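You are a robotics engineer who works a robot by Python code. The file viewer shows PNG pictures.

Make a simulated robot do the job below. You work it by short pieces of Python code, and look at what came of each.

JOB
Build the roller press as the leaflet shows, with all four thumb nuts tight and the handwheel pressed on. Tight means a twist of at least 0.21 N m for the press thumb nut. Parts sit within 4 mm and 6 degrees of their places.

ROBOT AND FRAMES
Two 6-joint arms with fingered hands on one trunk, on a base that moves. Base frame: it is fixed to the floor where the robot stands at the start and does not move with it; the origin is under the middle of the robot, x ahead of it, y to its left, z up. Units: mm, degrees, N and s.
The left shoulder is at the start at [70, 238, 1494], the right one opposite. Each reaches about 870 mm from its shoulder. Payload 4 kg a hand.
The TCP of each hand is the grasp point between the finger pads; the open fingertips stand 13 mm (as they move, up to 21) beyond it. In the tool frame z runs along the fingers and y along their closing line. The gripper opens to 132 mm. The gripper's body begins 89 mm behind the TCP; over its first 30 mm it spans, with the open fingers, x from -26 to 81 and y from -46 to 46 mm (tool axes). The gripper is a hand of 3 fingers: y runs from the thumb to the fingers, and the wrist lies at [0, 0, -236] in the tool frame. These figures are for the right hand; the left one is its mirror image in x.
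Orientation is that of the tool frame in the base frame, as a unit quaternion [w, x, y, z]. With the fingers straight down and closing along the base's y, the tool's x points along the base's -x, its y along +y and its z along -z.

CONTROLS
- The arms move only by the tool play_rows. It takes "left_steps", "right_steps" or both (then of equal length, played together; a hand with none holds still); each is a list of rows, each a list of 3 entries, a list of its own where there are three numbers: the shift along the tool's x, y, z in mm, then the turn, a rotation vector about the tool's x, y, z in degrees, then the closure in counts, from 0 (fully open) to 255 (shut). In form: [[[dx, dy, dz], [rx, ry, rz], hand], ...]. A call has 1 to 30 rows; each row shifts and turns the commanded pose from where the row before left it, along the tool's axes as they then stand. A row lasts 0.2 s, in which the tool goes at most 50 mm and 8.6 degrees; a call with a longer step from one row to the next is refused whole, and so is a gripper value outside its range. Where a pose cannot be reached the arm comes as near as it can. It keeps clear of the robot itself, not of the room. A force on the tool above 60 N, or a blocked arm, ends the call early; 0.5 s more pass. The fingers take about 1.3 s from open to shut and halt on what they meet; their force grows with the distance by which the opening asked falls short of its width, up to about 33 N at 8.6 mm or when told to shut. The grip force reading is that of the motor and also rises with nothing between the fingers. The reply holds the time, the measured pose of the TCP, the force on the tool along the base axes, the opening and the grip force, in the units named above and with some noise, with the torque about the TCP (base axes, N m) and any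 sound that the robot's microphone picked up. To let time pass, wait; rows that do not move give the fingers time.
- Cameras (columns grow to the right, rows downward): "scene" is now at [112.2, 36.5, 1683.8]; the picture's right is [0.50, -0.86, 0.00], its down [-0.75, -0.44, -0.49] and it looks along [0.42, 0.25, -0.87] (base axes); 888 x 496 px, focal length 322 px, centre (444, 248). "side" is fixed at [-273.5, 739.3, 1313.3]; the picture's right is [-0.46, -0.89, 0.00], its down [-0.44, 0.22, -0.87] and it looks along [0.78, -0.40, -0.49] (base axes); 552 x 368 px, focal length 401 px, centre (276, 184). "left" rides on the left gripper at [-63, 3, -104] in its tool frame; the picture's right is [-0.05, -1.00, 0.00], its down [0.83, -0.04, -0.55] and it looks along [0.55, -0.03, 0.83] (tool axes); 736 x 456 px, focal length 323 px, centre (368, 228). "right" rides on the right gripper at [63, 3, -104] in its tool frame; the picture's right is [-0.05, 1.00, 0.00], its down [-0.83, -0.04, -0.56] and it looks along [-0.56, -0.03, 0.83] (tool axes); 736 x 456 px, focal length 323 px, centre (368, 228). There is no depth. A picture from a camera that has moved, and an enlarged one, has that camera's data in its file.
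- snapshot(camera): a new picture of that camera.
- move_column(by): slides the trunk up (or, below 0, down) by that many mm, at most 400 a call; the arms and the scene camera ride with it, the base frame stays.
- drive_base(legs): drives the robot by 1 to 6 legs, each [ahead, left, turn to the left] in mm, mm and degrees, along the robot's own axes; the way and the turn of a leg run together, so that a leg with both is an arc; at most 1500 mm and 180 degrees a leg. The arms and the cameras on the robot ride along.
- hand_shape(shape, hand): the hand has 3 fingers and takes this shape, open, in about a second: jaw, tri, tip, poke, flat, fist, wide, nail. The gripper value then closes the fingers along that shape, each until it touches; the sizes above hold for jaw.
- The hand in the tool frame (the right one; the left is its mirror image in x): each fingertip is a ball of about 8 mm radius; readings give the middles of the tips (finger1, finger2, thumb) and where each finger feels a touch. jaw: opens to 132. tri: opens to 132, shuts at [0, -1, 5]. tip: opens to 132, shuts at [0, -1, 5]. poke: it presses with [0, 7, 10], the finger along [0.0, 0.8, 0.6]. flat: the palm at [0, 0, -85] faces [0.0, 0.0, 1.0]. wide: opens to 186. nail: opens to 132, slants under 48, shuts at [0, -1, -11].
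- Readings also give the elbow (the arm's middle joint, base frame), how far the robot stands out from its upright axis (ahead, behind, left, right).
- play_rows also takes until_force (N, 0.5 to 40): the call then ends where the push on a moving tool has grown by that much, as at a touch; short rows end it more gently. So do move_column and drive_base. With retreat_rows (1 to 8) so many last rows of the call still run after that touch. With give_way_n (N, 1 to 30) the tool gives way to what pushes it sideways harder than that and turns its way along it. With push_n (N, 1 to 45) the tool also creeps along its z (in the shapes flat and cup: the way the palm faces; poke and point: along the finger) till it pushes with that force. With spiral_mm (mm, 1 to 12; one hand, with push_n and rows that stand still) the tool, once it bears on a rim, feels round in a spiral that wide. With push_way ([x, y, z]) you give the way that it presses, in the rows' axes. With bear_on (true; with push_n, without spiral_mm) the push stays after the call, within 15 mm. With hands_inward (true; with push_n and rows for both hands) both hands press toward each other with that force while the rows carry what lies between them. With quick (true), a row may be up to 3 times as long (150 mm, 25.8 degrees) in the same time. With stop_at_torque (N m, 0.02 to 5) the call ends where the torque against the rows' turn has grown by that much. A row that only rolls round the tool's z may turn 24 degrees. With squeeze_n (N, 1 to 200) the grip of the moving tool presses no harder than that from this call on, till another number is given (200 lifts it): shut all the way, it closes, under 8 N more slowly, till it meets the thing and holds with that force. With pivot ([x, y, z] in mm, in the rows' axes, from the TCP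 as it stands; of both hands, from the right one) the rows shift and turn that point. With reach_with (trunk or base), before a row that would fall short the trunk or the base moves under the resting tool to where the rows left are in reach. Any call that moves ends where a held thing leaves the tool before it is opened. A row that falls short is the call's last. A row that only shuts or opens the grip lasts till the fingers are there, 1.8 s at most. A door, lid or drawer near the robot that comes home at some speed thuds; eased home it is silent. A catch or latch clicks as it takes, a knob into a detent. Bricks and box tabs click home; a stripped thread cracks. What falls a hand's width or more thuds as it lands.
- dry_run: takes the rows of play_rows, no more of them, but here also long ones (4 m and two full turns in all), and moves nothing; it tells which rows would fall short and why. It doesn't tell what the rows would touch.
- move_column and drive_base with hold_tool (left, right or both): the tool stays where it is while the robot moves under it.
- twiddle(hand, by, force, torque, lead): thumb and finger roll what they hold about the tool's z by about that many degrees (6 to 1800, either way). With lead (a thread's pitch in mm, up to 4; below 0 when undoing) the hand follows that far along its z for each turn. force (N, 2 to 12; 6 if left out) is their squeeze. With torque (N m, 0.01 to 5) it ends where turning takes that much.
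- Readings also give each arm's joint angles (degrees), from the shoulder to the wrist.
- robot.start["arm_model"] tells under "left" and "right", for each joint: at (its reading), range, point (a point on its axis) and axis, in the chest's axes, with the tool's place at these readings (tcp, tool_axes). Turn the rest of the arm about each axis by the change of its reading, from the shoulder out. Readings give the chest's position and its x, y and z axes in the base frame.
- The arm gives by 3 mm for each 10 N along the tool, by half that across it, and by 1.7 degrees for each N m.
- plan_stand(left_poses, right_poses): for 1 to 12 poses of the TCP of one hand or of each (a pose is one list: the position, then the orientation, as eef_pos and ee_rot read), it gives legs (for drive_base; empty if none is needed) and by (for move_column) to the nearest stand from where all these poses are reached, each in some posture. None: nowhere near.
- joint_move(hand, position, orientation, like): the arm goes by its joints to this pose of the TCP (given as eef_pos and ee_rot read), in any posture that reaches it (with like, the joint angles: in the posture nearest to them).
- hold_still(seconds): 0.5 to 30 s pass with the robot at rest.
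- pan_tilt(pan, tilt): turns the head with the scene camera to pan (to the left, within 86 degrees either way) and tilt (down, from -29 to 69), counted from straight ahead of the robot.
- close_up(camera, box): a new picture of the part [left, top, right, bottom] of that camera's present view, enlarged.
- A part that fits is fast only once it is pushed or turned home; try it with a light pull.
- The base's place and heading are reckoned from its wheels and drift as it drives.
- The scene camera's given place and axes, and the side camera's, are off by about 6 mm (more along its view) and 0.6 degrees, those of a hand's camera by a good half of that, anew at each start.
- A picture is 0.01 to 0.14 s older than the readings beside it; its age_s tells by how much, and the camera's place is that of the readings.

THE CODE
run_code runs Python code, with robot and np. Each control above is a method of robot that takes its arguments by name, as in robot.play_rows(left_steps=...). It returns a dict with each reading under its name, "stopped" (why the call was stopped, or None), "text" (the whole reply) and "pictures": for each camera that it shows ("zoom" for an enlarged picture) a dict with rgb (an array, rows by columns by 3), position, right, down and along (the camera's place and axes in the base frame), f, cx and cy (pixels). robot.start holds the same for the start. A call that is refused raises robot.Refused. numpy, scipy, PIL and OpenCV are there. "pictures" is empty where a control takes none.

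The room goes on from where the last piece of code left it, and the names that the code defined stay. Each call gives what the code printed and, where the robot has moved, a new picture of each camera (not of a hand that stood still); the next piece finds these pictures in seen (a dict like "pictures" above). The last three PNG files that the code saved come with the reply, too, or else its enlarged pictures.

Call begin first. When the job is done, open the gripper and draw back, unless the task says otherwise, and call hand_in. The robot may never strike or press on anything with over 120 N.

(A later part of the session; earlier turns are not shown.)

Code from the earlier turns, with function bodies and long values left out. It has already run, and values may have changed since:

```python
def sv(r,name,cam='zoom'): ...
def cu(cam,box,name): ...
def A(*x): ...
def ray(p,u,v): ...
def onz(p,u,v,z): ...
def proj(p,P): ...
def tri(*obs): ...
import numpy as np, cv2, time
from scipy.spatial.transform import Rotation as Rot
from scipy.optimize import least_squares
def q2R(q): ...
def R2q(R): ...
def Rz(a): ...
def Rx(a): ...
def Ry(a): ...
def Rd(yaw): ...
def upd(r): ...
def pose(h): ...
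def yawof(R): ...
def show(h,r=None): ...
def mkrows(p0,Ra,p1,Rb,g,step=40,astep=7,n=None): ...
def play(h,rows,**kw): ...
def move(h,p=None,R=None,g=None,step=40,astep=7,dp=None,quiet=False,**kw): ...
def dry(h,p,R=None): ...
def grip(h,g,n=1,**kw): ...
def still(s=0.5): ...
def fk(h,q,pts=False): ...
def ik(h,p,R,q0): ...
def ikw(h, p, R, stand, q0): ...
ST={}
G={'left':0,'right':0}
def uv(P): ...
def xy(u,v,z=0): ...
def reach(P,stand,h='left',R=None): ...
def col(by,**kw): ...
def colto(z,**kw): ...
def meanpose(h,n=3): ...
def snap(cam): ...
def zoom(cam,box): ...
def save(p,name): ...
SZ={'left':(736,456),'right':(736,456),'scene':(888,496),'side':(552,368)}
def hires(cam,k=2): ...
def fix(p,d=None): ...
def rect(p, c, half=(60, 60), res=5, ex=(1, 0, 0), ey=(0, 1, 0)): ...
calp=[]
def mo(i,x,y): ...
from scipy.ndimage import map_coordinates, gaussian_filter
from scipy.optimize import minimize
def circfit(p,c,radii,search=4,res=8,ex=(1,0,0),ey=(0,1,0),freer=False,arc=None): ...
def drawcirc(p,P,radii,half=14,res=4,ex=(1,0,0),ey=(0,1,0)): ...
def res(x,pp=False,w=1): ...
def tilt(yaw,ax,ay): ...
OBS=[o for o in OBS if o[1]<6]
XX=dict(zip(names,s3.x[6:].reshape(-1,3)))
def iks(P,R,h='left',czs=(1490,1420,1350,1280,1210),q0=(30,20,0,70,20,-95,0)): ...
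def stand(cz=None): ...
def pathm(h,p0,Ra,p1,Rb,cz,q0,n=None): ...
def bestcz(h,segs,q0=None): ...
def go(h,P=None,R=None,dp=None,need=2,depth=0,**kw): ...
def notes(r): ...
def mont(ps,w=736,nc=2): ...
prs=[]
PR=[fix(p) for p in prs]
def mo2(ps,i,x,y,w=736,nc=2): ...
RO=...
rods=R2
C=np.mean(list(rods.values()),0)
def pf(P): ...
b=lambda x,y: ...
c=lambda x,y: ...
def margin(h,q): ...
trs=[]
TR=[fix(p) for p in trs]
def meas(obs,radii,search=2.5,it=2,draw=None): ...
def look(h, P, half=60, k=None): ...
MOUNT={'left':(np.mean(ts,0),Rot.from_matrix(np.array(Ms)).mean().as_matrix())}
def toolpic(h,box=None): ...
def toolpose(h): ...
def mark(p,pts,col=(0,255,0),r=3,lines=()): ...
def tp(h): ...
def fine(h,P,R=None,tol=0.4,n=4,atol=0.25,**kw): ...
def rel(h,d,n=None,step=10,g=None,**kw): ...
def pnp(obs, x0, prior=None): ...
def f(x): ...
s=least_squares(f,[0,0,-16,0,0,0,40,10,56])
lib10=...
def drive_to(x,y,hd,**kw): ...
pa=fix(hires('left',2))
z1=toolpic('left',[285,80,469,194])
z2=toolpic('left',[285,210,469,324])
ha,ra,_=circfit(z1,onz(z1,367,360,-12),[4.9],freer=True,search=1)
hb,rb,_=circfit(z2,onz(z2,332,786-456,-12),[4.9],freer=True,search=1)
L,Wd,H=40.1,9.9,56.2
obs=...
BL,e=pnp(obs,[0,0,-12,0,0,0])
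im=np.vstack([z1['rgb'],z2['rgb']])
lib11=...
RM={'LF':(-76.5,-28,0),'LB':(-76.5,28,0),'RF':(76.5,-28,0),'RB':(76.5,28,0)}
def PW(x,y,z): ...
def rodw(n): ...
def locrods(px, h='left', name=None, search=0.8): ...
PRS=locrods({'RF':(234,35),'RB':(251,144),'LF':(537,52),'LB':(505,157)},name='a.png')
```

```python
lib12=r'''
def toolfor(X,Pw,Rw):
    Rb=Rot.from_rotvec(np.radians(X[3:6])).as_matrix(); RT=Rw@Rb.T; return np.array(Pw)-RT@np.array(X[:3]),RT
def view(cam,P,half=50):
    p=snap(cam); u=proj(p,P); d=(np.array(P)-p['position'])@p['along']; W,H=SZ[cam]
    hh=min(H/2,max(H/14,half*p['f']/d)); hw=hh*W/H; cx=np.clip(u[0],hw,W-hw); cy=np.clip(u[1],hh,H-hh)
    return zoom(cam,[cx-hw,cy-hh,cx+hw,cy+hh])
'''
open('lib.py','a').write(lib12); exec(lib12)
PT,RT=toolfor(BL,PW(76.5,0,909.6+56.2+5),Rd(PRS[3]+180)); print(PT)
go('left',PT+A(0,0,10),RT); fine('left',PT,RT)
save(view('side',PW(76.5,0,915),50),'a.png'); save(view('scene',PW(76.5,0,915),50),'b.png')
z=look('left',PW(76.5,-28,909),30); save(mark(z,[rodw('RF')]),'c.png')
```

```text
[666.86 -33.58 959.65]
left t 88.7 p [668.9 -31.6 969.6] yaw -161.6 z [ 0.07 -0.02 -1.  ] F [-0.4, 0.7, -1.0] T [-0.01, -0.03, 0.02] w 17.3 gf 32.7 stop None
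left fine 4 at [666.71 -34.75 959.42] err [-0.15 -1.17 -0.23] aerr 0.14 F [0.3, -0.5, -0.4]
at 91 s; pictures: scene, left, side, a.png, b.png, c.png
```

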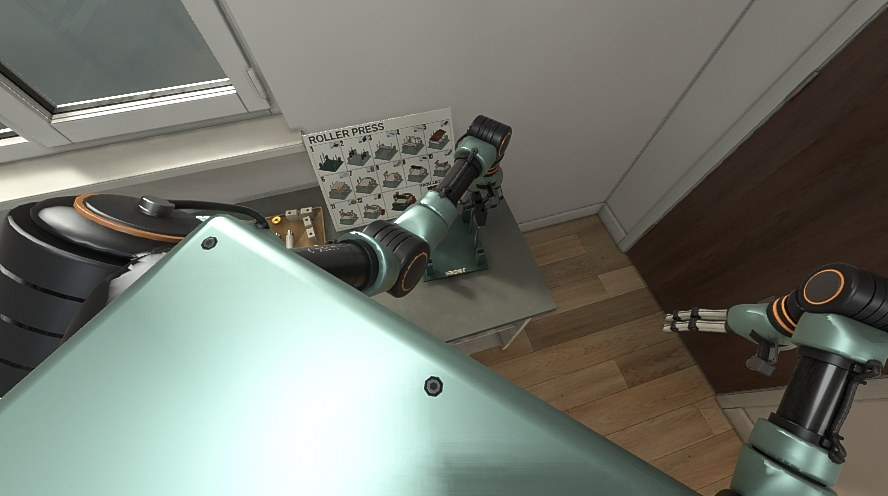

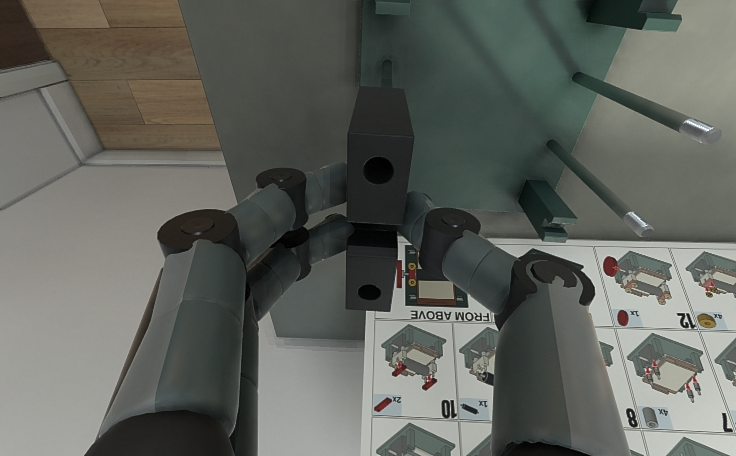

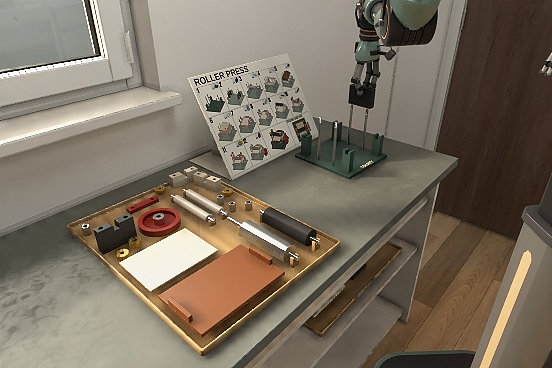

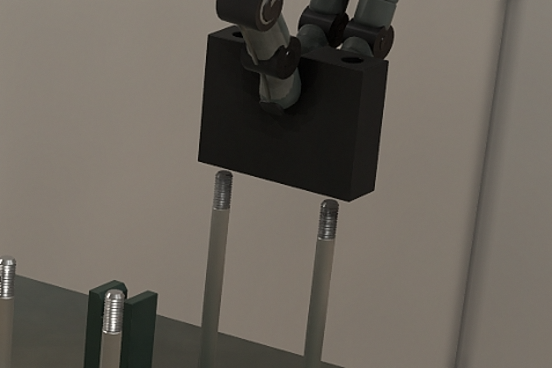

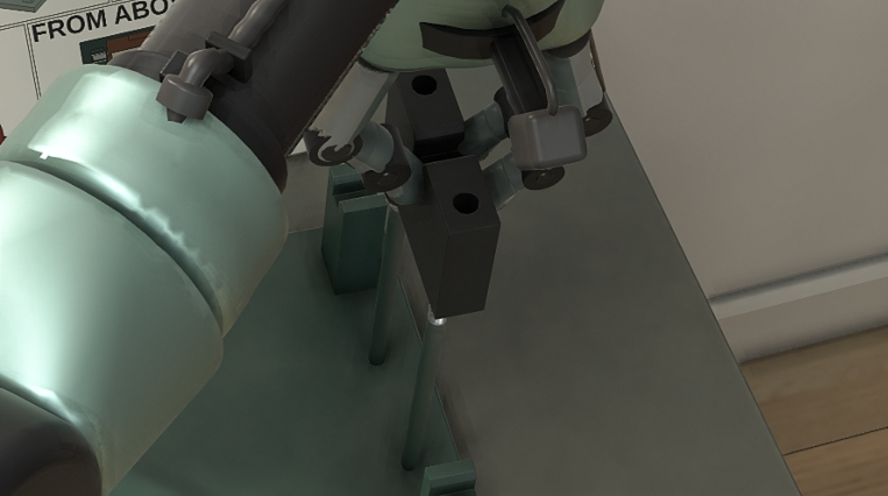

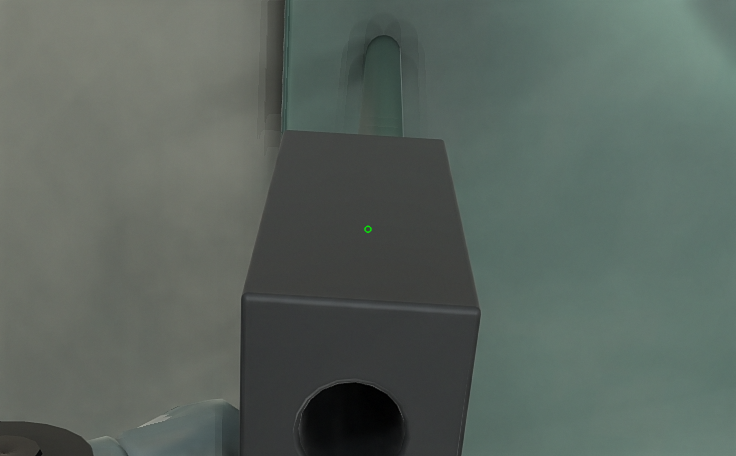

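```python
for i in range(6):
    p,Ra=tp('left'); d=(PT-p)*(1 if i in(0,1,4) else 0)
    r=play('left',[[[float(x) for x in Ra.T@d],[0,0,0],255]]); p2,_=tp('left'); still(.5); p3,_=tp('left')
    print('cmd',d,'moved',p2-p,p3-p,'err',p3-PT,'reading-cam',pose('left')[0]-p3)
```

```text
cmd [0.15 1.17 0.23] moved [-0.07 -0.01  0.12] [-0.09 -0.12  0.1 ] err [-0.24 -1.29 -0.13] reading-cam [1.58 1.27 1.18]
cmd [0.24 1.29 0.13] moved [1.95 1.68 1.36] [1.73 1.82 1.26] err [1.49 0.53 1.13] reading-cam [-0.76  1.95  0.32]
cmd [-0. -0. -0.] moved [ 0.1  0.  -0. ] [-0.   -0.12 -0.01] err [1.49 0.41 1.12] reading-cam [-0.85  1.97  0.32]
cmd [-0. -0. -0.] moved [-0.   -0.01 -0.  ] [-0.   -0.01 -0.  ] err [1.49 0.41 1.12] reading-cam [-0.85  1.97  0.33]
cmd [-1.49 -0.41 -1.12] moved [-3.13  1.13 -0.36] [-3.28  1.03 -0.5 ] err [-1.79  1.44  0.62] reading-cam [ 2.23 -0.76 -0.78]
cmd [ 0. -0. -0.] moved [ 0.02 -0.01  0.11] [0.12 0.1  0.11] err [-1.67  1.54  0.74] reading-cam [ 2.21 -0.75 -0.79]
at 96 s; pictures: scene, side
```

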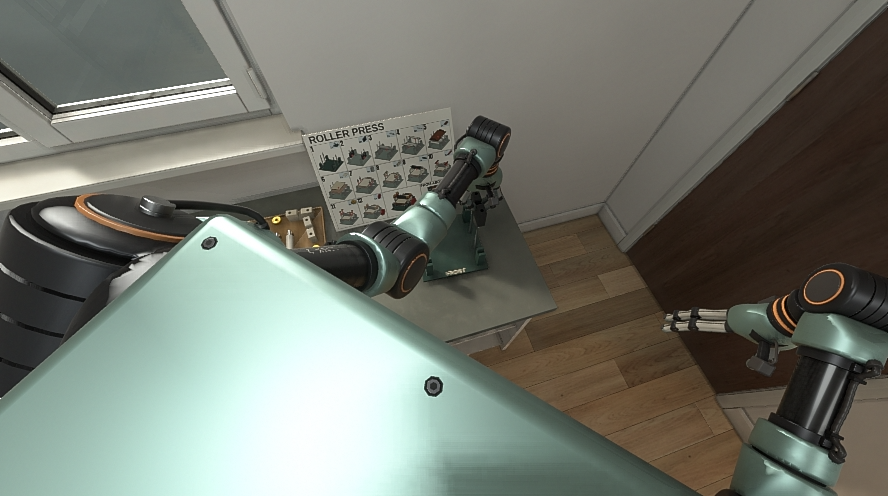

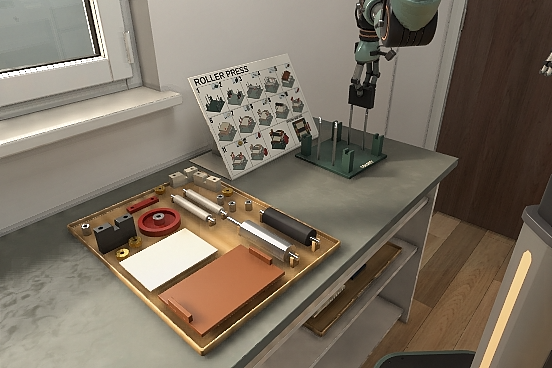

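```python
def rodseen(ns,h='left',search=2.4):
    out=[]
    for n in ns:
        z=look(h,rodw(n),12); P2,rr,s_=circfit(z,rodw(n),[3.0],search=search,res=12); out.append(P2-rodw(n))
    return np.array(out)
tot=np.zeros(3)
for d in [(0,0,0),(0,0,2),(0,1,0),(0,1,0),(0,-2,0),(1,0,0),(1,0,0),(-2,0,0),(0,0,-2)]:
    p,Ra=tp('left'); d=A(*d); tot+=d
    r=play('left',[[[float(x) for x in Ra.T@d],[0,0,0],255]]); p3,_=tp('left'); e=rodseen(['LB'])[0]
    print('cmd',tot,'cam',p3-PT,'read',pose('left')[0]-PT,'rod shift',e[:2],'true~',(p3-PT-e)[:2])
```

```text
cmd [0. 0. 0.] cam [-1.67  1.54  0.74] read [ 0.54  0.78 -0.05] rod shift [-1.4  -1.67] true~ [-0.27  3.2 ]
cmd [0. 0. 2.] cam [-0.41 -0.92  1.58] read [-0.06  1.28  0.25] rod shift [2.01 2.21] true~ [-2.42 -3.13]
cmd [0. 1. 2.] cam [-1.57 -0.35 -0.73] read [-0.16  1.98  1.25] rod shift [-0.19 -0.55] true~ [-1.38  0.2 ]
cmd [0. 2. 2.] cam [-1.17  1.5   1.17] read [-0.16  2.18  1.45] rod shift [0.29 2.6 ] true~ [-1.46 -1.1 ]
cmd [0. 0. 2.] cam [-1.16  0.4   0.13] read [ 0.54  0.88 -0.25] rod shift [0.12 2.27] true~ [-1.28 -1.87]
cmd [1. 0. 2.] cam [ 0.54 -0.41  0.71] read [1.74 0.98 0.85] rod shift [0.02 1.39] true~ [ 0.53 -1.8 ]
cmd [2. 0. 2.] cam [ 2.88  1.56 -0.4 ] read [2.94 2.38 1.05] rod shift [1.32 1.66] true~ [ 1.56 -0.1 ]
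cmd [0. 0. 2.] cam [-0.88 -1.23  1.25] read [0.34 2.18 1.35] rod shift [-0.41  1.32] true~ [-0.48 -2.55]
cmd [0. 0. 0.] cam [-0.69  1.13 -1.56] read [ 0.64  2.08 -0.55] rod shift [-0.15  2.46] true~ [-0.53 -1.33]
at 101 s; pictures: scene, side, 468_zoom.png, 473_zoom.png, 478_zoom.png
```

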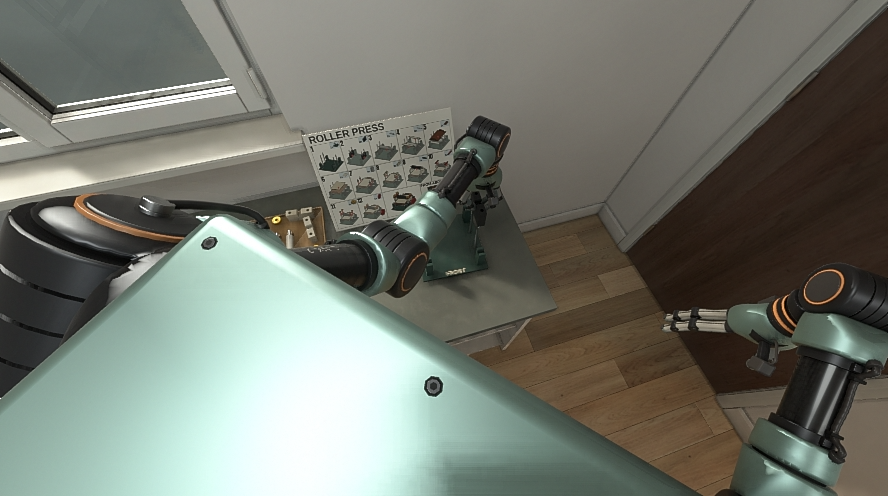

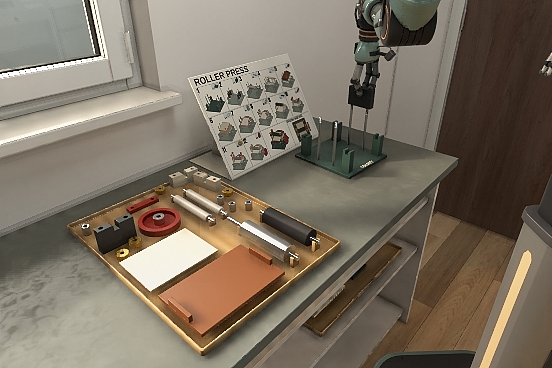

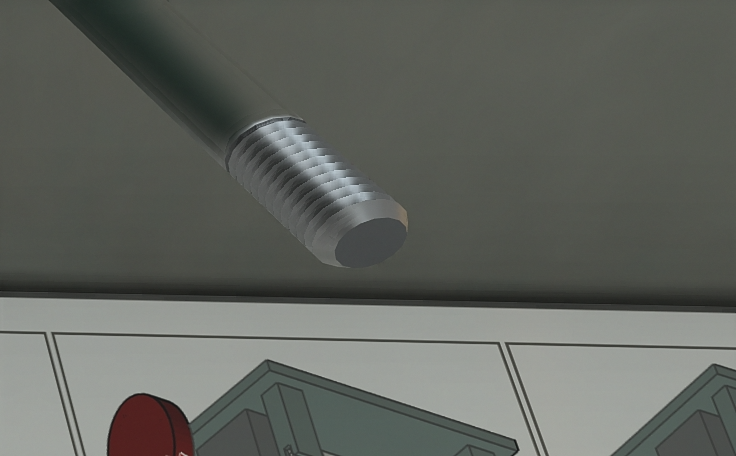

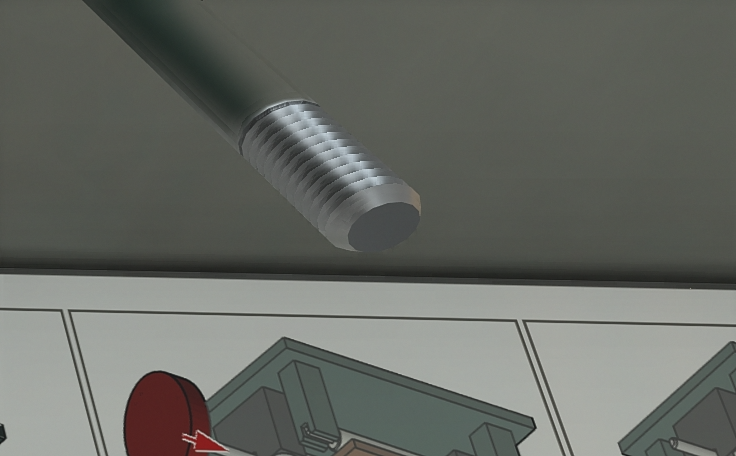

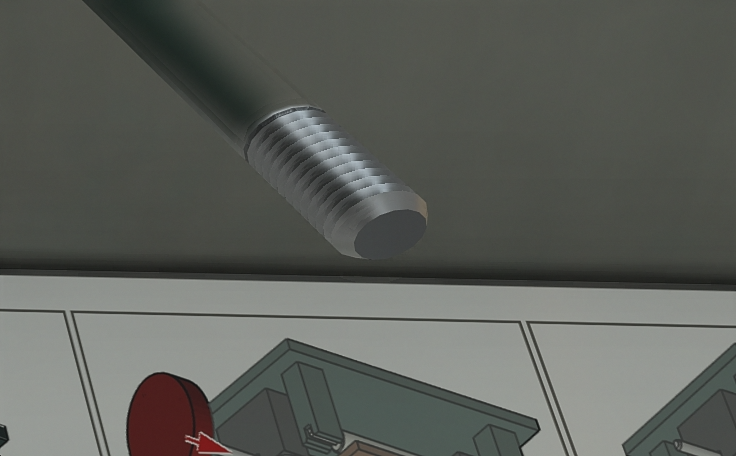

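```python
t_m,M_m=MOUNT['left']
views=calp+prs+trs
def Rfuse(p):
    Cm=Rot.from_matrix(np.array([p['right'],p['down'],p['along']]).T).as_matrix()
    return Rot.from_matrix(np.array([Cm@M_m.T,p['tcp'][1]])).mean().as_matrix()
def camof(p,d,e=np.zeros(6)):
    R=Rot.from_rotvec(np.radians(e[3:])).as_matrix()@Rfuse(p); q=dict(p); q['position']=p['tcp'][0]+e[:3]+R@(t_m+d[:3])
    q['right'],q['down'],q['along']=(R@Rot.from_rotvec(np.radians(d[3:])).as_matrix()@M_m).T; return q
OB2=[o for o in OBS if not(o[1]==6 and o[0] in('sp1','hub'))]
X0=dict(XX)
for j,(n,o) in enumerate(RO.items()):
    X0[n]=rods[n]
    for a in o:
        P2,rr,s_=circfit(PR[a[0]],rods[n],[3.0],search=1.6,res=12); OB2.append((n,9+a[0],proj(PR[a[0]],P2)))
for n,rad in [('b1a',[4.9]),('b1b',[4.9]),('b2a',[4.9]),('b2b',[4.9]),('sp4',[4.5,8.5]),('st1a',[4.7]),('st1b',[4.7]),('nut3',[4.2]),('nut2',[4.2]),('hub',[5.3,12.7])]:
    for i in (0,1):
        P2,rr,s_=circfit(TR[i],XX.get(n+'_',XX[n]),rad,search=1.2,freer=True); OB2.append((n,13+i,proj(TR[i],P2)))
nm=sorted(set(o[0] for o in OB2)); NV=len(views)
def res2(x):
    d=x[:6];PX=dict(zip(nm,x[6:6+3*len(nm)].reshape(-1,3)));E=x[6+3*len(nm):].reshape(-1,6)
    cams=[camof(p,d,E[i]) for i,p in enumerate(views)]; r=[]
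    for n,i,u in OB2: r+=list((proj(cams[i],PX[n])-u)/0.5)
    r+=list((E/A(.5,.5,.5,.08,.08,.08)).ravel())+list(d/A(3,3,3,.4,.4,.4))
    for a,b in [('LF','LB'),('RF','RB'),('b1a','b1b'),('b2a','b2b'),('st1a','st1b'),('up1a','up1b'),('up2a','up2b')]: r+=[(np.linalg.norm(PX[a]-PX[b])-56)/.15,(PX[a][2]-PX[b][2])/.15]
    r+=[(PX['LF'][2]-PX['RF'][2])/.2,(PX['sp1'][2]-PX['sp4'][2])/.2,(PX['sp1'][2]-PX['sp3'][2])/.2,(PX['nut1'][2]-PX['nut4'][2])/.2,(PX['nut3'][2]-PX['nut4'][2])/.2,(PX['b1a'][2]-PX['b2a'][2])/.2]
    return np.array(r)
s4=least_squares(res2,np.r_[np.zeros(6),np.array([X0[n] for n in nm]).ravel(),np.zeros(6*NV)],loss='soft_l1',max_nfev=40)
print(s4.x[:6],np.sqrt(np.diag(np.linalg.inv(s4.jac.T@s4.jac)))[:6],np.std(s4.fun[:2*len(OB2)])*.5); E=s4.x[-6*NV:].reshape(-1,6); print(E.std(0)); print(E)
XN=dict(zip(nm,s4.x[6:].reshape(-1,3)))
for n in nm: print(n,XN[n])
print(np.linalg.norm(XN['LF']-XN['RF']),np.linalg.norm(XN['LB']-XN['RB']))
```

```text
[-2.52  1.04 -2.85 -0.05 -0.13  0.18] [0.31 0.33 1.04 0.05 0.05 0.12] 0.2246160088151542
[0.36 0.45 0.41 0.02 0.03 0.02]
[[-0.11  0.99 -0.07  0.03  0.01 -0.02]
 [ 0.96 -0.17  0.27 -0.01 -0.01  0.02]
 [-0.24 -0.13  0.69  0.01 -0.03  0.01]
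 [ 0.24 -0.1  -0.86 -0.02  0.03 -0.  ]
 [ 0.12 -0.08 -0.38 -0.03  0.05 -0.  ]
 [-0.3   0.73  0.45  0.03  0.03  0.01]
 [-0.14 -0.13 -0.11 -0.01  0.01  0.01]
 [-0.05 -0.48 -0.21 -0.02 -0.06  0.02]
 [-0.12 -0.45  0.39 -0.01 -0.02 -0.05]
 [-0.3  -0.3  -0.22 -0.    0.02 -0.02]
 [ 0.06  0.07 -0.25  0.01  0.01 -0.01]
 [ 0.08  0.49  0.76 -0.01 -0.02  0.03]
 [ 0.12 -0.17  0.    0.    0.   -0.01]
 [ 0.73 -0.03 -0.17 -0.01 -0.03  0.04]
 [-0.35  0.82 -0.02  0.03  0.03 -0.03]]
LB [648.62 127.48 909.18]
LF [595.45 110.06 909.17]
RB [696.65 -18.82 909.19]
RF [643.42 -36.24 909.19]
b1a [512.41 706.09 825.21]
b1b [493.24 758.66 825.21]
b2a [555.17 730.97 825.24]
b2b [601.13 763.03 825.25]
hub [534.95 635.17 790.75]
nut1 [449.15 730.5  781.82]
nut2 [481.04 699.28 781.72]
nut3 [677.99 600.22 781.81]
nut4 [586.33 445.57 781.81]
sp1 [555.85 476.96 788.59]
sp2 [513.62 461.53 788.58]
sp3 [500.01 423.94 788.54]
sp4 [574.54 789.81 788.61]
st1a [643.25 628.06 776.8 ]
st1b [624.07 680.68 776.79]
up1a [711.94 501.19 800.75]
up1b [696.21 554.88 800.75]
up2a [626.9  465.8  800.67]
up2b [675.38 493.65 800.67]
153.95638267438926 153.991256339188
at 101 s; pictures: none, as the robot has not moved
```

```python
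lib13=r'''
RM={'LF':(-77,-28,0),'LB':(-77,28,0),'RF':(77,-28,0),'RB':(77,28,0)}
ZR=909.2
def PW(x,y,z): return np.array([PRS[0],PRS[1],0])+Rz(PRS[3]-90)@np.array([x,y,0.])+np.array([0,0,z+PRS[2]-ZR])
def rodw(n): return PW(RM[n][0],RM[n][1],ZR)
def fix(p,d=None):
    h=p.get('cam')
    if h not in HC: return p
    t,R=p['tcp'] if 'tcp' in p else pose(h)
    Cm=Rot.from_matrix(np.array([p['right'],p['down'],p['along']]).T).as_matrix()
    R=Rot.from_matrix(np.array([Cm@MOUNT[h][1].T,R])).mean().as_matrix()
    q=dict(p); q['tcp']=(t,R); q['position']=t+R@HC[h][0]; q['right'],q['down'],q['along']=(R@HC[h][1]).T; q['cam']=None
    return q
def toolpic(h,box=None):
    z=dict(snap(h) if box is None else zoom(h,box)); z['position']=HC[h][0].copy(); z['right'],z['down'],z['along']=HC[h][1].T; z['cam']=None
    return z
def tp(h): return pose(h)
def look(h,P,half=60,tool=False):
    W,H=SZ[h]; t,R=pose(h); Pt=np.array(P,float) if tool else R.T@(np.array(P,float)-t)
    c=dict(position=HC[h][0],right=HC[h][1][:,0],down=HC[h][1][:,1],along=HC[h][1][:,2],f=322.6,cx=368,cy=228)
    u=proj(c,Pt); d=(Pt-c['position'])@c['along']
    hh=min(H/2,max(H/12,half*322.6/d)); hw=hh*W/H
    cx=np.clip(u[0],hw,W-hw); cy=np.clip(u[1],hh,H-hh); box=[cx-hw,cy-hh,cx+hw,cy+hh]
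    if tool: return toolpic(h,box)
    z=zoom(h,box); z['cam']=h; z['tcp']=(t,R); return fix(z)
def rodtip(z,P,search=2.4):
    # the flat tip: a ring of 3 mm with an even inside
    half=search+5; res=12; im=rect(z,P,(half,half),res).astype(float); g=np.sqrt(im.mean(2)+10)
    gx=gaussian_filter(g,1.5,order=(0,1)); gy=gaussian_filter(g,1.5,order=(1,0)); n0=g.shape[0]/2-.5
    th=np.linspace(0,2*np.pi,60,endpoint=False); cs,sn=np.cos(th),np.sin(th); gm=np.hypot(gx,gy)
    def sc(a,b):
        x=n0+(a+3*cs)*res;y=n0-(b+3*sn)*res
        e=np.abs(map_coordinates(gx,[y,x],order=1)*cs-map_coordinates(gy,[y,x],order=1)*sn)
        s=np.mean(np.sqrt(e))
        for r in (2.55,2.0,1.2): s-=0.5*np.mean(np.sqrt(map_coordinates(gm,[n0-(b+r*sn)*res,n0+(a+r*cs)*res],order=1)))
        return s
    gr=np.arange(-search,search+.01,.25); best=max((sc(a,b),a,b) for a in gr for b in gr)
    s=minimize(lambda x:-sc(*x),best[1:],method='Nelder-Mead',options=dict(xatol=.01,fatol=1e-5,initial_simplex=np.array(best[1:])+np.vstack([np.zeros(2),.15*np.eye(2)])))
    return np.array(P)+np.array([s.x[0],s.x[1],0])
def locrods(ns,h='left',name=None,search=3.5,sz=1.0,syaw=0.15,quiet=False):
    obs=[];dr=[]
    for n in ns:
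        z=look(h,rodw(n),12); P2=rodtip(z,rodw(n),search); obs.append((n,z,proj(z,P2))); dr.append(drawcirc(z,P2,[3],8,12))
    x0=np.array(PRS)
    def f(x):
        r=[(proj(z,np.array([x[0],x[1],x[2]])+Rz(x[3]-90)@np.array(RM[n],float))-u)/1.0 for n,z,u in obs]
        return np.r_[np.concatenate(r),(x[2]-x0[2])/sz,(x[3]-x0[3])/syaw]
    s=least_squares(f,x0)
    if not quiet: print('press',s.x,'shift',s.x-x0,'res',s.fun.round(1))
    if name: save(np.hstack(dr),name)
    return s.x
'''
open('lib.py','a').write(lib13); exec(lib13)
HC={'left':(t_m+s4.x[:3],Rot.from_rotvec(np.radians(s4.x[3:6])).as_matrix()@M_m)}
def blockfit(c,z0,L=40.1,Wd=9.9,H=56.3):
    pass
z1=toolpic('left',[285,80,469,194]); z2=toolpic('left',[285,210,469,324]); save(np.vstack([z1['rgb'],z2['rgb']]),'b.png')
PRS=A(647,41.5,909.2,18.15)
print(pose('left')[0]); x=locrods(['LF','LB'],name='a.png')
```

```text
[667.5 -31.5 959.1]
press [646.76  44.51 909.12  18.24] shift [-0.24  3.01 -0.08  0.09] res [ 0.3  0.2 -0.4 -0.2 -0.1  0.6]
at 101 s; pictures: b.png, a.png
```

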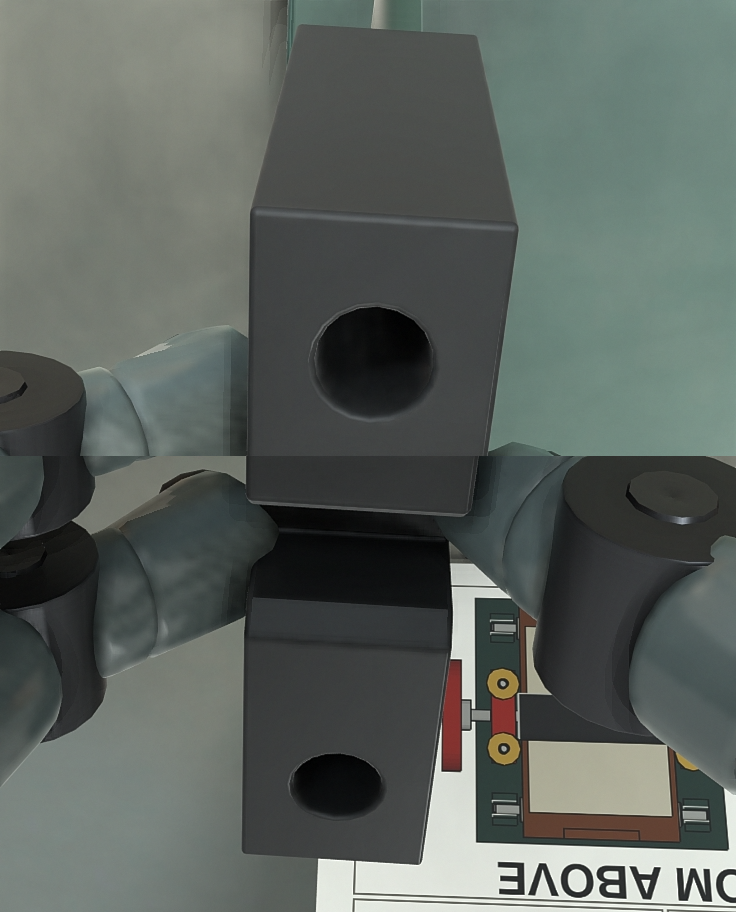

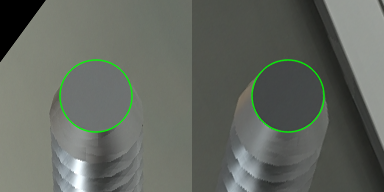

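```python
lib14=r'''
def seg(a,b,n=12,trim=.12):
    a=np.array(a,float);b=np.array(b,float);t=np.linspace(trim,1-trim,n)[:,None]
    return np.hstack([a+(b-a)*t,np.tile((b-a)/np.linalg.norm(b-a),(n,1))])
def circ(c,r,n=24,a0=0,a1=360,e1=(1,0,0),e2=(0,1,0)):
    th=np.radians(np.linspace(a0,a1,n,endpoint=(a1-a0)<360))[:,None];e1=np.array(e1,float);e2=np.array(e2,float)
    return np.hstack([np.array(c,float)+r*(np.cos(th)*e1+np.sin(th)*e2),-np.sin(th)*e1+np.cos(th)*e2])
def xf(x,P): return x[:3]+P@Rot.from_rotvec(np.radians(x[3:6])).as_matrix().T
def edgefit(pics,model,x0,prior=(9,9,9,9,9,9),ranges=(20,10,5,3),name=None,R0_=np.eye(3),quiet=False):
    x0=np.array(x0,float); x=x0.copy(); model=np.vstack(model); P0=model[:,:3]@R0_.T; T0=model[:,3:]@R0_.T
    gs=[gaussian_filter(np.sqrt(p['rgb'].astype(float)+8),(1.2,1.2,0)) for p in pics]
    for rg in ranges:
        data=[]
        for p,g in zip(pics,gs):
            u=proj(p,xf(x,P0)); t=proj(p,xf(x,P0+.1*T0))-u; t/=np.linalg.norm(t,axis=1)[:,None]; nn=np.c_[-t[:,1],t[:,0]]
            Hh,Ww=g.shape[:2]; ok=np.where((u[:,0]>4)&(u[:,0]<Ww-4)&(u[:,1]>4)&(u[:,1]<Hh-4))[0]
            if not len(ok): continue
            s=np.arange(-rg-1,rg+1.01,.5); prof=0
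            for k in(-2,0,2):
                q=u[ok,None]+s[None,:,None]*nn[ok,None]+k*t[ok,None]-.5
                prof=prof+np.stack([map_coordinates(g[...,c],[q[...,1],q[...,0]],order=1,mode='nearest') for c in range(3)],-1)/3
            d=np.linalg.norm(prof[:,2:]-prof[:,:-2],axis=2); s=s[1:-1]; j=np.argmax(d*np.exp(-.5*(s/rg)**2),1); st=d[np.arange(len(ok)),j]
            good=st>0.05
            data.append((p,ok[good],(u[ok]+s[j][:,None]*nn[ok])[good],nn[ok][good],np.minimum(1,st[good]/.2)))
        def f(y): return np.r_[np.concatenate([((proj(p,xf(y,P0[i]))-m)*nn).sum(1)*w for p,i,m,nn,w in data])/max(1,rg/4),(y-x0)/np.array(prior)*2]
        so=least_squares(f,x,loss='soft_l1'); x=so.x
    if not quiet: print('fit',x,'med res %.2f'%np.median(np.abs(so.fun[:-6])),len(so.fun)-6)
    if name:
        ims=[]
        for p in pics:
            im=p['rgb'].copy()
            for u in proj(p,xf(x,P0)):
                if np.abs(u).max()<5000: cv2.circle(im,(int((u[0]-.5)*16),int((u[1]-.5)*16)),24,(0,255,0),-1,cv2.LINE_AA,4)
            ims.append(im)
        save(np.hstack(ims),name)
    return x
def blockmodel(H,r=5.0,L=40,W=10,slot=8.5):
    m=[circ((-28,0,0),r),circ((28,0,0),r),seg((-L,-W,0),(-L,W,0),8),seg((L,-W,0),(L,W,0),8),seg((-L,-W,H),(-L,W,H),12)]
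    for s in(-1,1):
        m+=[seg((-L,s*W,0),(-slot-4,s*W,0),10),seg((L,s*W,0),(slot+8,s*W,0),8),seg((-L,s*W,0),(-L,s*W,H),16)]
    return m
def held(h,model,x0,name='a.png',pts=((-28,0,0),(28,0,0)),half=20,**kw):
    x0=np.array(x0,float); return edgefit([look(h,xf(x0,np.array(P,float)),half,tool=True) for P in pts],model,x0,name=name,**kw)
'''
open('lib.py','a').write(lib14); exec(lib14)
PRS=x.copy()
BL=held('left',blockmodel(56.3),[3,-.8,-10,2,-2.8,0],pts=((-36,0,10),(24,0,0)),half=22)
t,R=pose('left')
for m in [(-28,0,56.3),(28,0,56.3)]: print(t+R@xf(BL,A(*m)))
print(rodw('RF'),rodw('RB')); print((R@Rot.from_rotvec(np.radians(BL[3:])).as_matrix())[:,2]*57.3)
```

```text
fit [  3.54  -0.96 -10.26   1.86  -3.05   0.04] med res 0.86 141
[643.32 -39.04 913.35]
[696.51 -21.53 912.96]
[644.27 -37.39 909.12] [697.46 -19.86 909.12]
[ -0.02  -1.19 -57.29]
at 101 s; pictures: a.png
```

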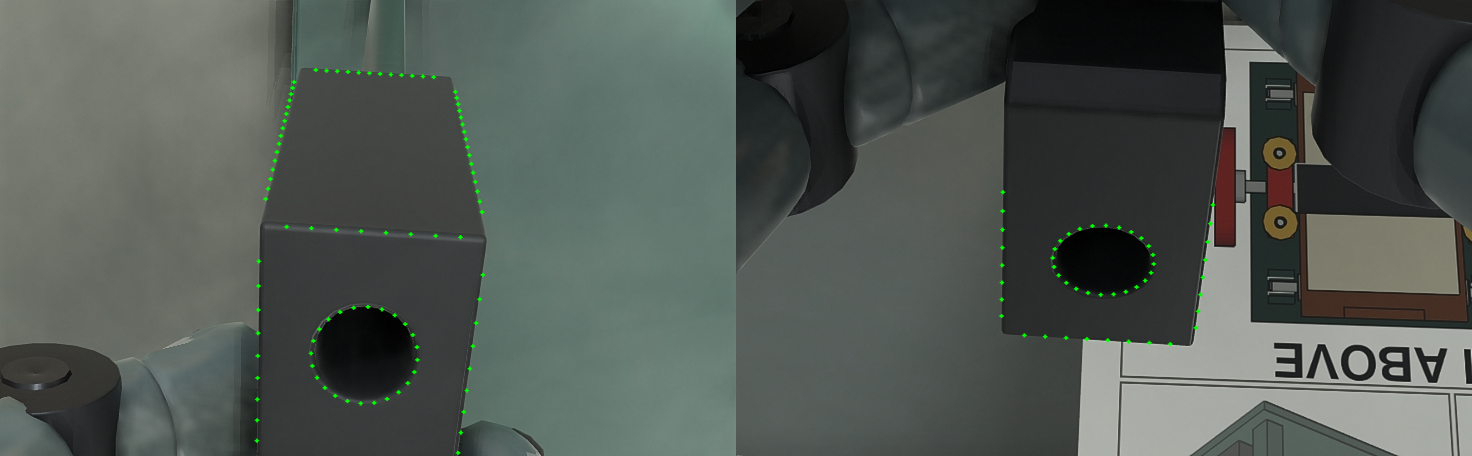

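```python
lib15=r'''
def nudge(h,d,rv=(0,0,0),**kw):
    p,R=pose(h); r=play(h,[[[float(x) for x in R.T@np.array(d,float)],[float(x) for x in R.T@np.array(rv,float)],G[h]]],**kw); notes(r); return r
def align(h,X,mp,tgt,refs,tol=0.4,n=4,refit=None,Rw=None,search=2.5):
    # bring model point mp of the held part (pose X in the tool) over tgt() as seen by the hand camera
    global PRS
    for i in range(n+1):
        if refs: PRS=locrods(refs,h,search=search,quiet=True,name='rods.png' if False else None)
        if refit: X=refit(X)
        t,R=pose(h); e=tgt()-(t+R@xf(X,np.array(mp,float)))
        rv=np.zeros(3)
        if Rw is not None: rv=np.degrees(Rot.from_matrix(Rw@(R@Rot.from_rotvec(np.radians(X[3:6])).as_matrix()).T).as_rotvec())
        print('  align',i,'need',e,'rot',rv,'press',PRS)
        if (np.hypot(e[0],e[1])<tol and np.abs(rv).max()<0.8) or i==n: break
        if np.abs(rv).max()<0.4: rv*=0
        arm=R@xf(X,np.array(mp,float)); d=e-np.cross(np.radians(rv),arm)
        if abs(e[2])<1.5: d[2]=0
        nudge(h,d,rv)
    return X
'''
open('lib.py','a').write(lib15); exec(lib15)
rf=lambda X: held('left',blockmodel(56.3),X,pts=((-36,0,10),(24,0,0)),half=22,quiet=True,name=None)
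BL=align('left',BL,(0,0,56.3),lambda:PW(77,0,ZR+4),['LF','LB'],refit=rf,Rw=Rd(PRS[3]+180)); print(BL)
still(1); F0=np.array(ST['left_mean force']); print(F0, pose('left')[0])
r=col(-16,until_force=3); show('left')
```

```text
align 0 need [1.02 1.48 0.1 ] rot [ 1.13 -0.22  0.01] press [646.78  44.43 909.21  18.28]
  align 1 need [ 0.2  -0.83  0.27] rot [-0.04  0.18 -0.03] press [648.21  43.56 907.5   18.34]
  align 2 need [ 0.26 -0.58  0.53] rot [-0.09  0.39 -0.01] press [648.22  43.82 907.26  18.33]
  align 3 need [-1.05  0.92  0.74] rot [ 0.04  0.38 -0.01] press [646.72  44.19 908.92  18.29]
  align 4 need [-0.3   1.19 -0.26] rot [0.07 0.27 0.1 ] press [646.68  45.08 909.    18.23]
[  3.56  -0.98 -10.21   1.99  -3.02   0.05]
[-0.04  0.2  -1.  ] [668.4 -31.3 959.1]
left t 105.6 p [667.8 -32.5 942.9] yaw -161.8 z [ 0.07 -0.01 -1.  ] F [0.1, 1.1, -2.1] T [0.01, -0.01, 0.01] w 17.4 gf 33.1 stop None
at 106 s; pictures: scene, right, left, side, 507_zoom.png, 508_zoom.png, 509_zoom.png
```

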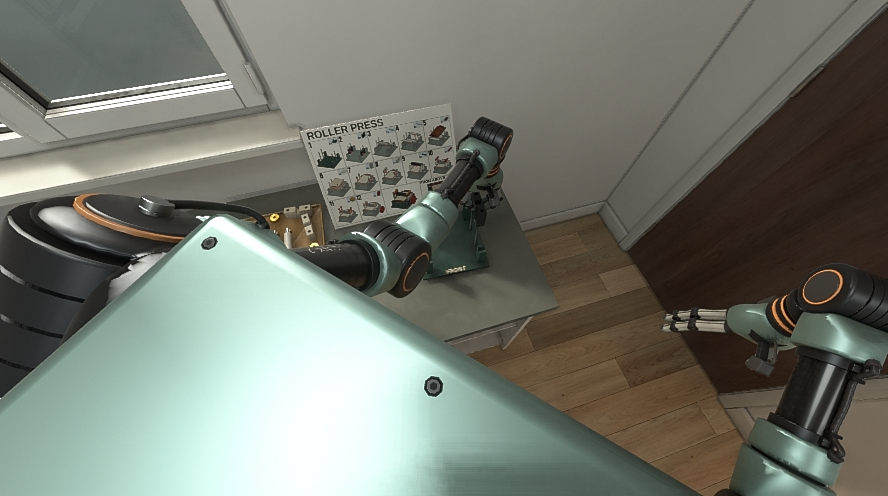

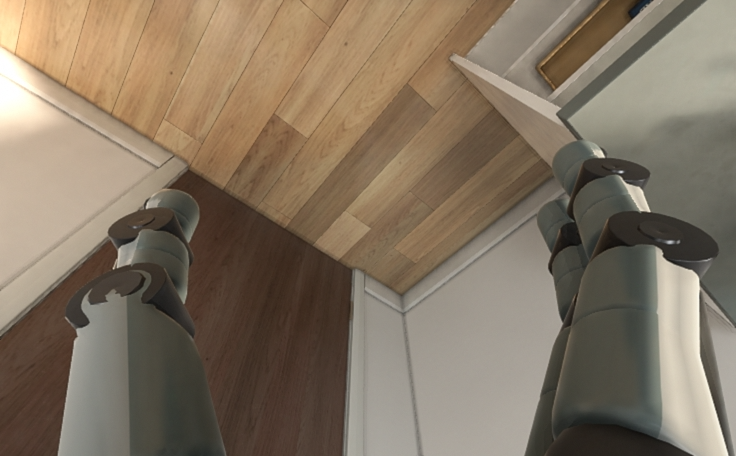

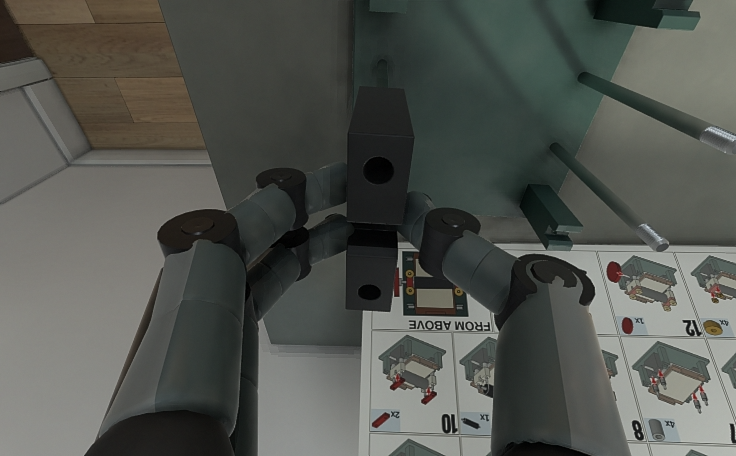

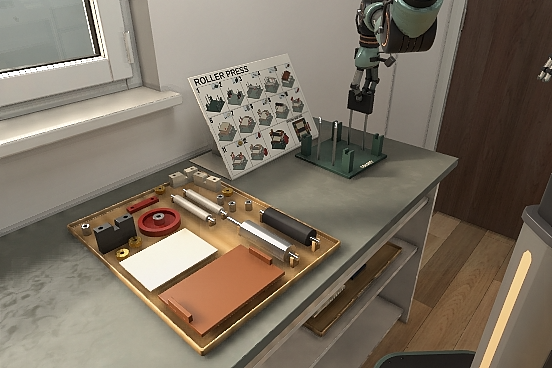

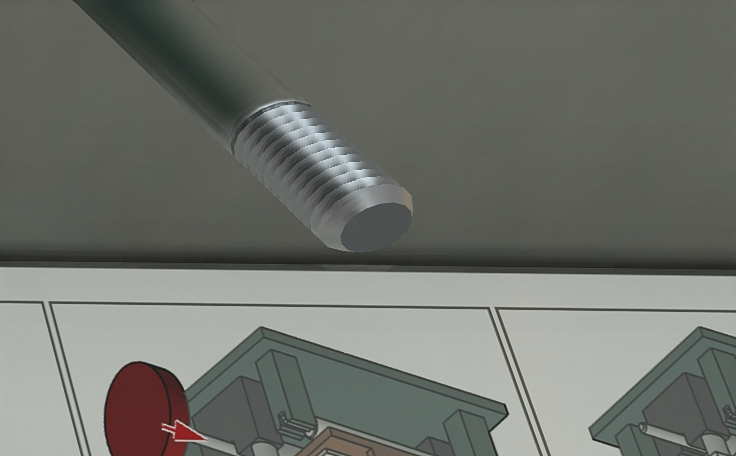

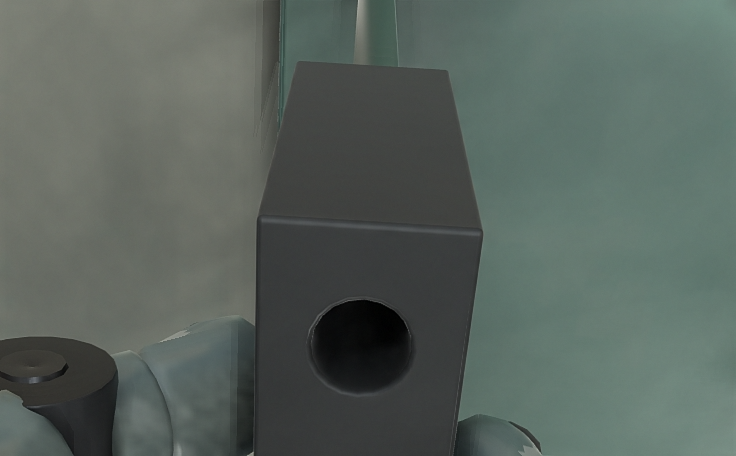

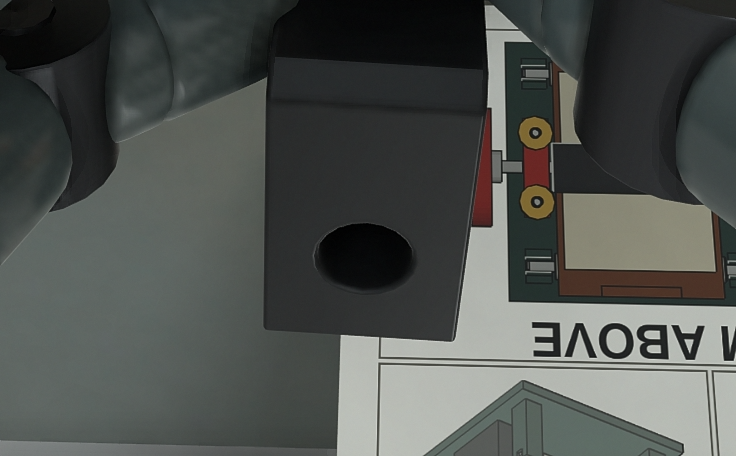

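```python
r=col(-60,until_force=4); show('left')
if not r['stopped']: r=col(-48,until_force=4); show('left')
still(1); print(ST['left_mean force'])
save(view('side',PW(77,0,860),80),'a.png'); save(view('scene',PW(77,0,860),70),'b.png')
```

```text
left t 109.9 p [668.3 -32.2 882.8] yaw -161.8 z [ 0.07 -0.01 -1.  ] F [-0.8, -0.4, -0.7] T [0.01, -0.01, 0.01] w 17.2 gf 33.1 stop None
left t 113.3 p [667.8 -32.3 835.9] yaw -161.8 z [ 0.07 -0.01 -1.  ] F [0.3, 0.3, -1.5] T [0.02, 0.02, 0.01] w 17.2 gf 33.0 stop None
[0.93, 0.12, -1.07]
at 114 s; pictures: scene, right, left, side, a.png, b.png
```

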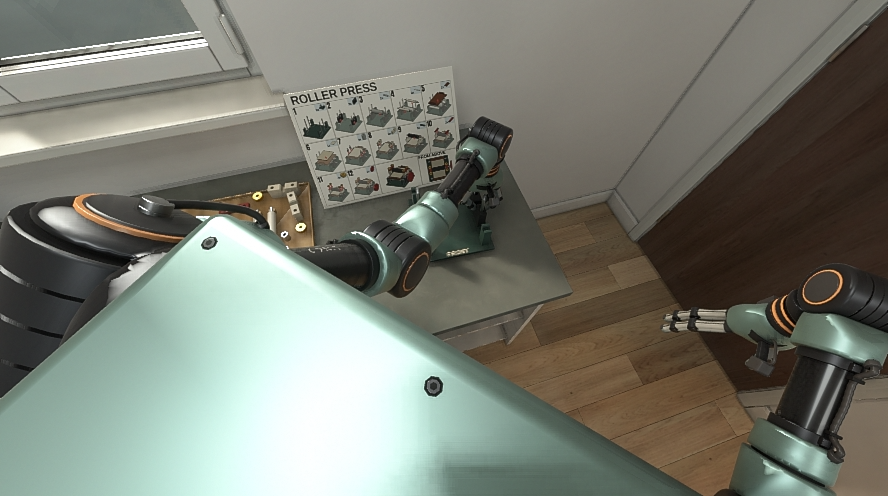

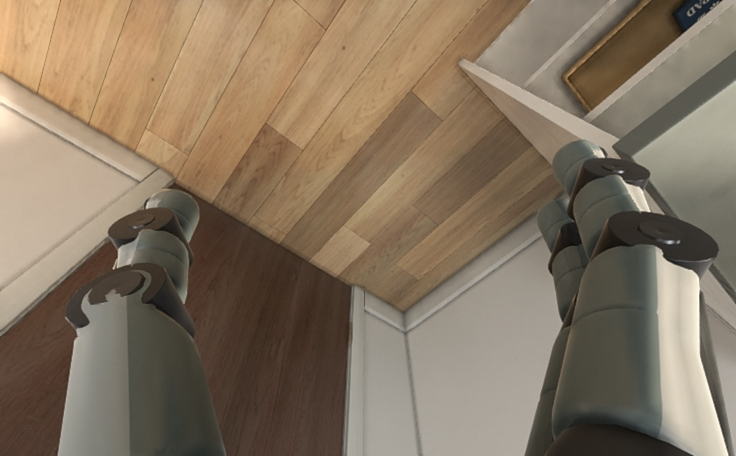

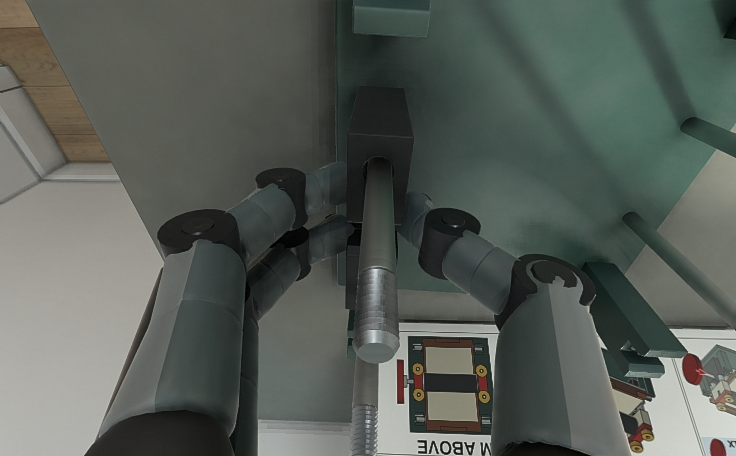

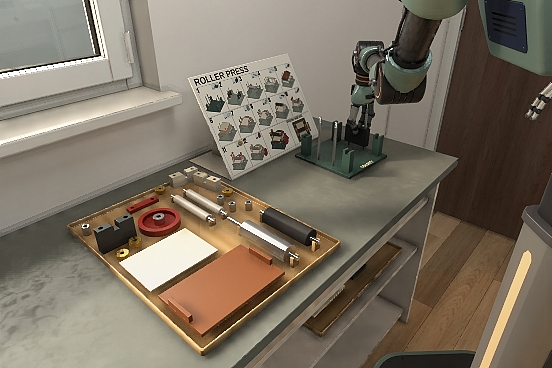

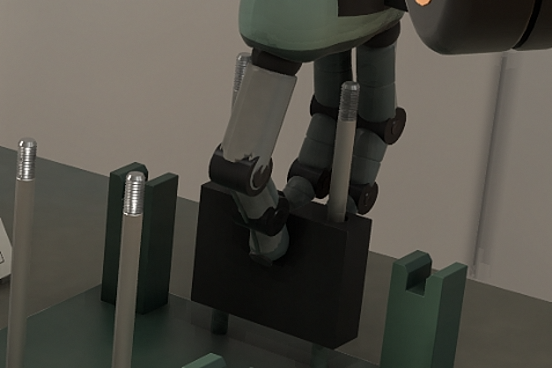

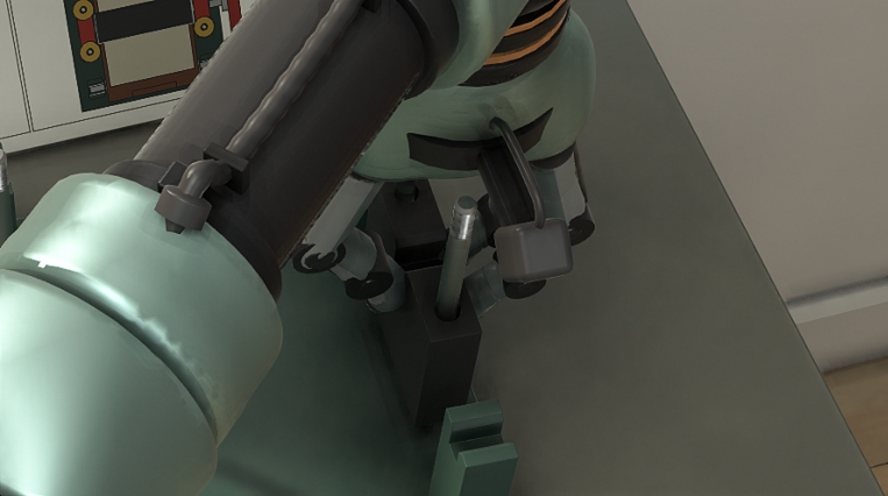

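```python
r=rel('left',[0,0,-16],step=1.5,until_force=2.5)
grip('left',165)
col(130); show('left')
save(view('side',PW(77,0,850),80),'a.png')
```

```text
>> stopped in row 11 (left hand): the force on the tool changed by as much as was asked; the commanded pose now lies on the row's line, as far along as the tool got
left t 117.2 p [667.5 -31.9 820.1] yaw -161.8 z [ 0.07 -0.01 -1.  ] F [1.0, 1.4, -1.2] T [0.03, 0.01, 0.03] w 17.6 gf 33.4 stop stopped in row 11 (left hand): the force on the tool changed by as much as was asked; the commanded pose now lies on the row's line, as far along as the tool got
left t 118.6 p [669.4 -33.4 821.1] yaw -161.6 z [ 0.07 -0.02 -1.  ] F [0.8, -0.2, 0.3] T [0.0, -0.03, 0.0] w 47.1 gf 0.1 stop None
left t 120.8 p [669.  -32.8 950.8] yaw -161.6 z [ 0.07 -0.01 -1.  ] F [-0.6, -0.7, 0.1] T [0.03, -0.02, -0.01] w 47.0 gf 0.1 stop None
at 121 s; pictures: scene, right, left, side, a.png
```

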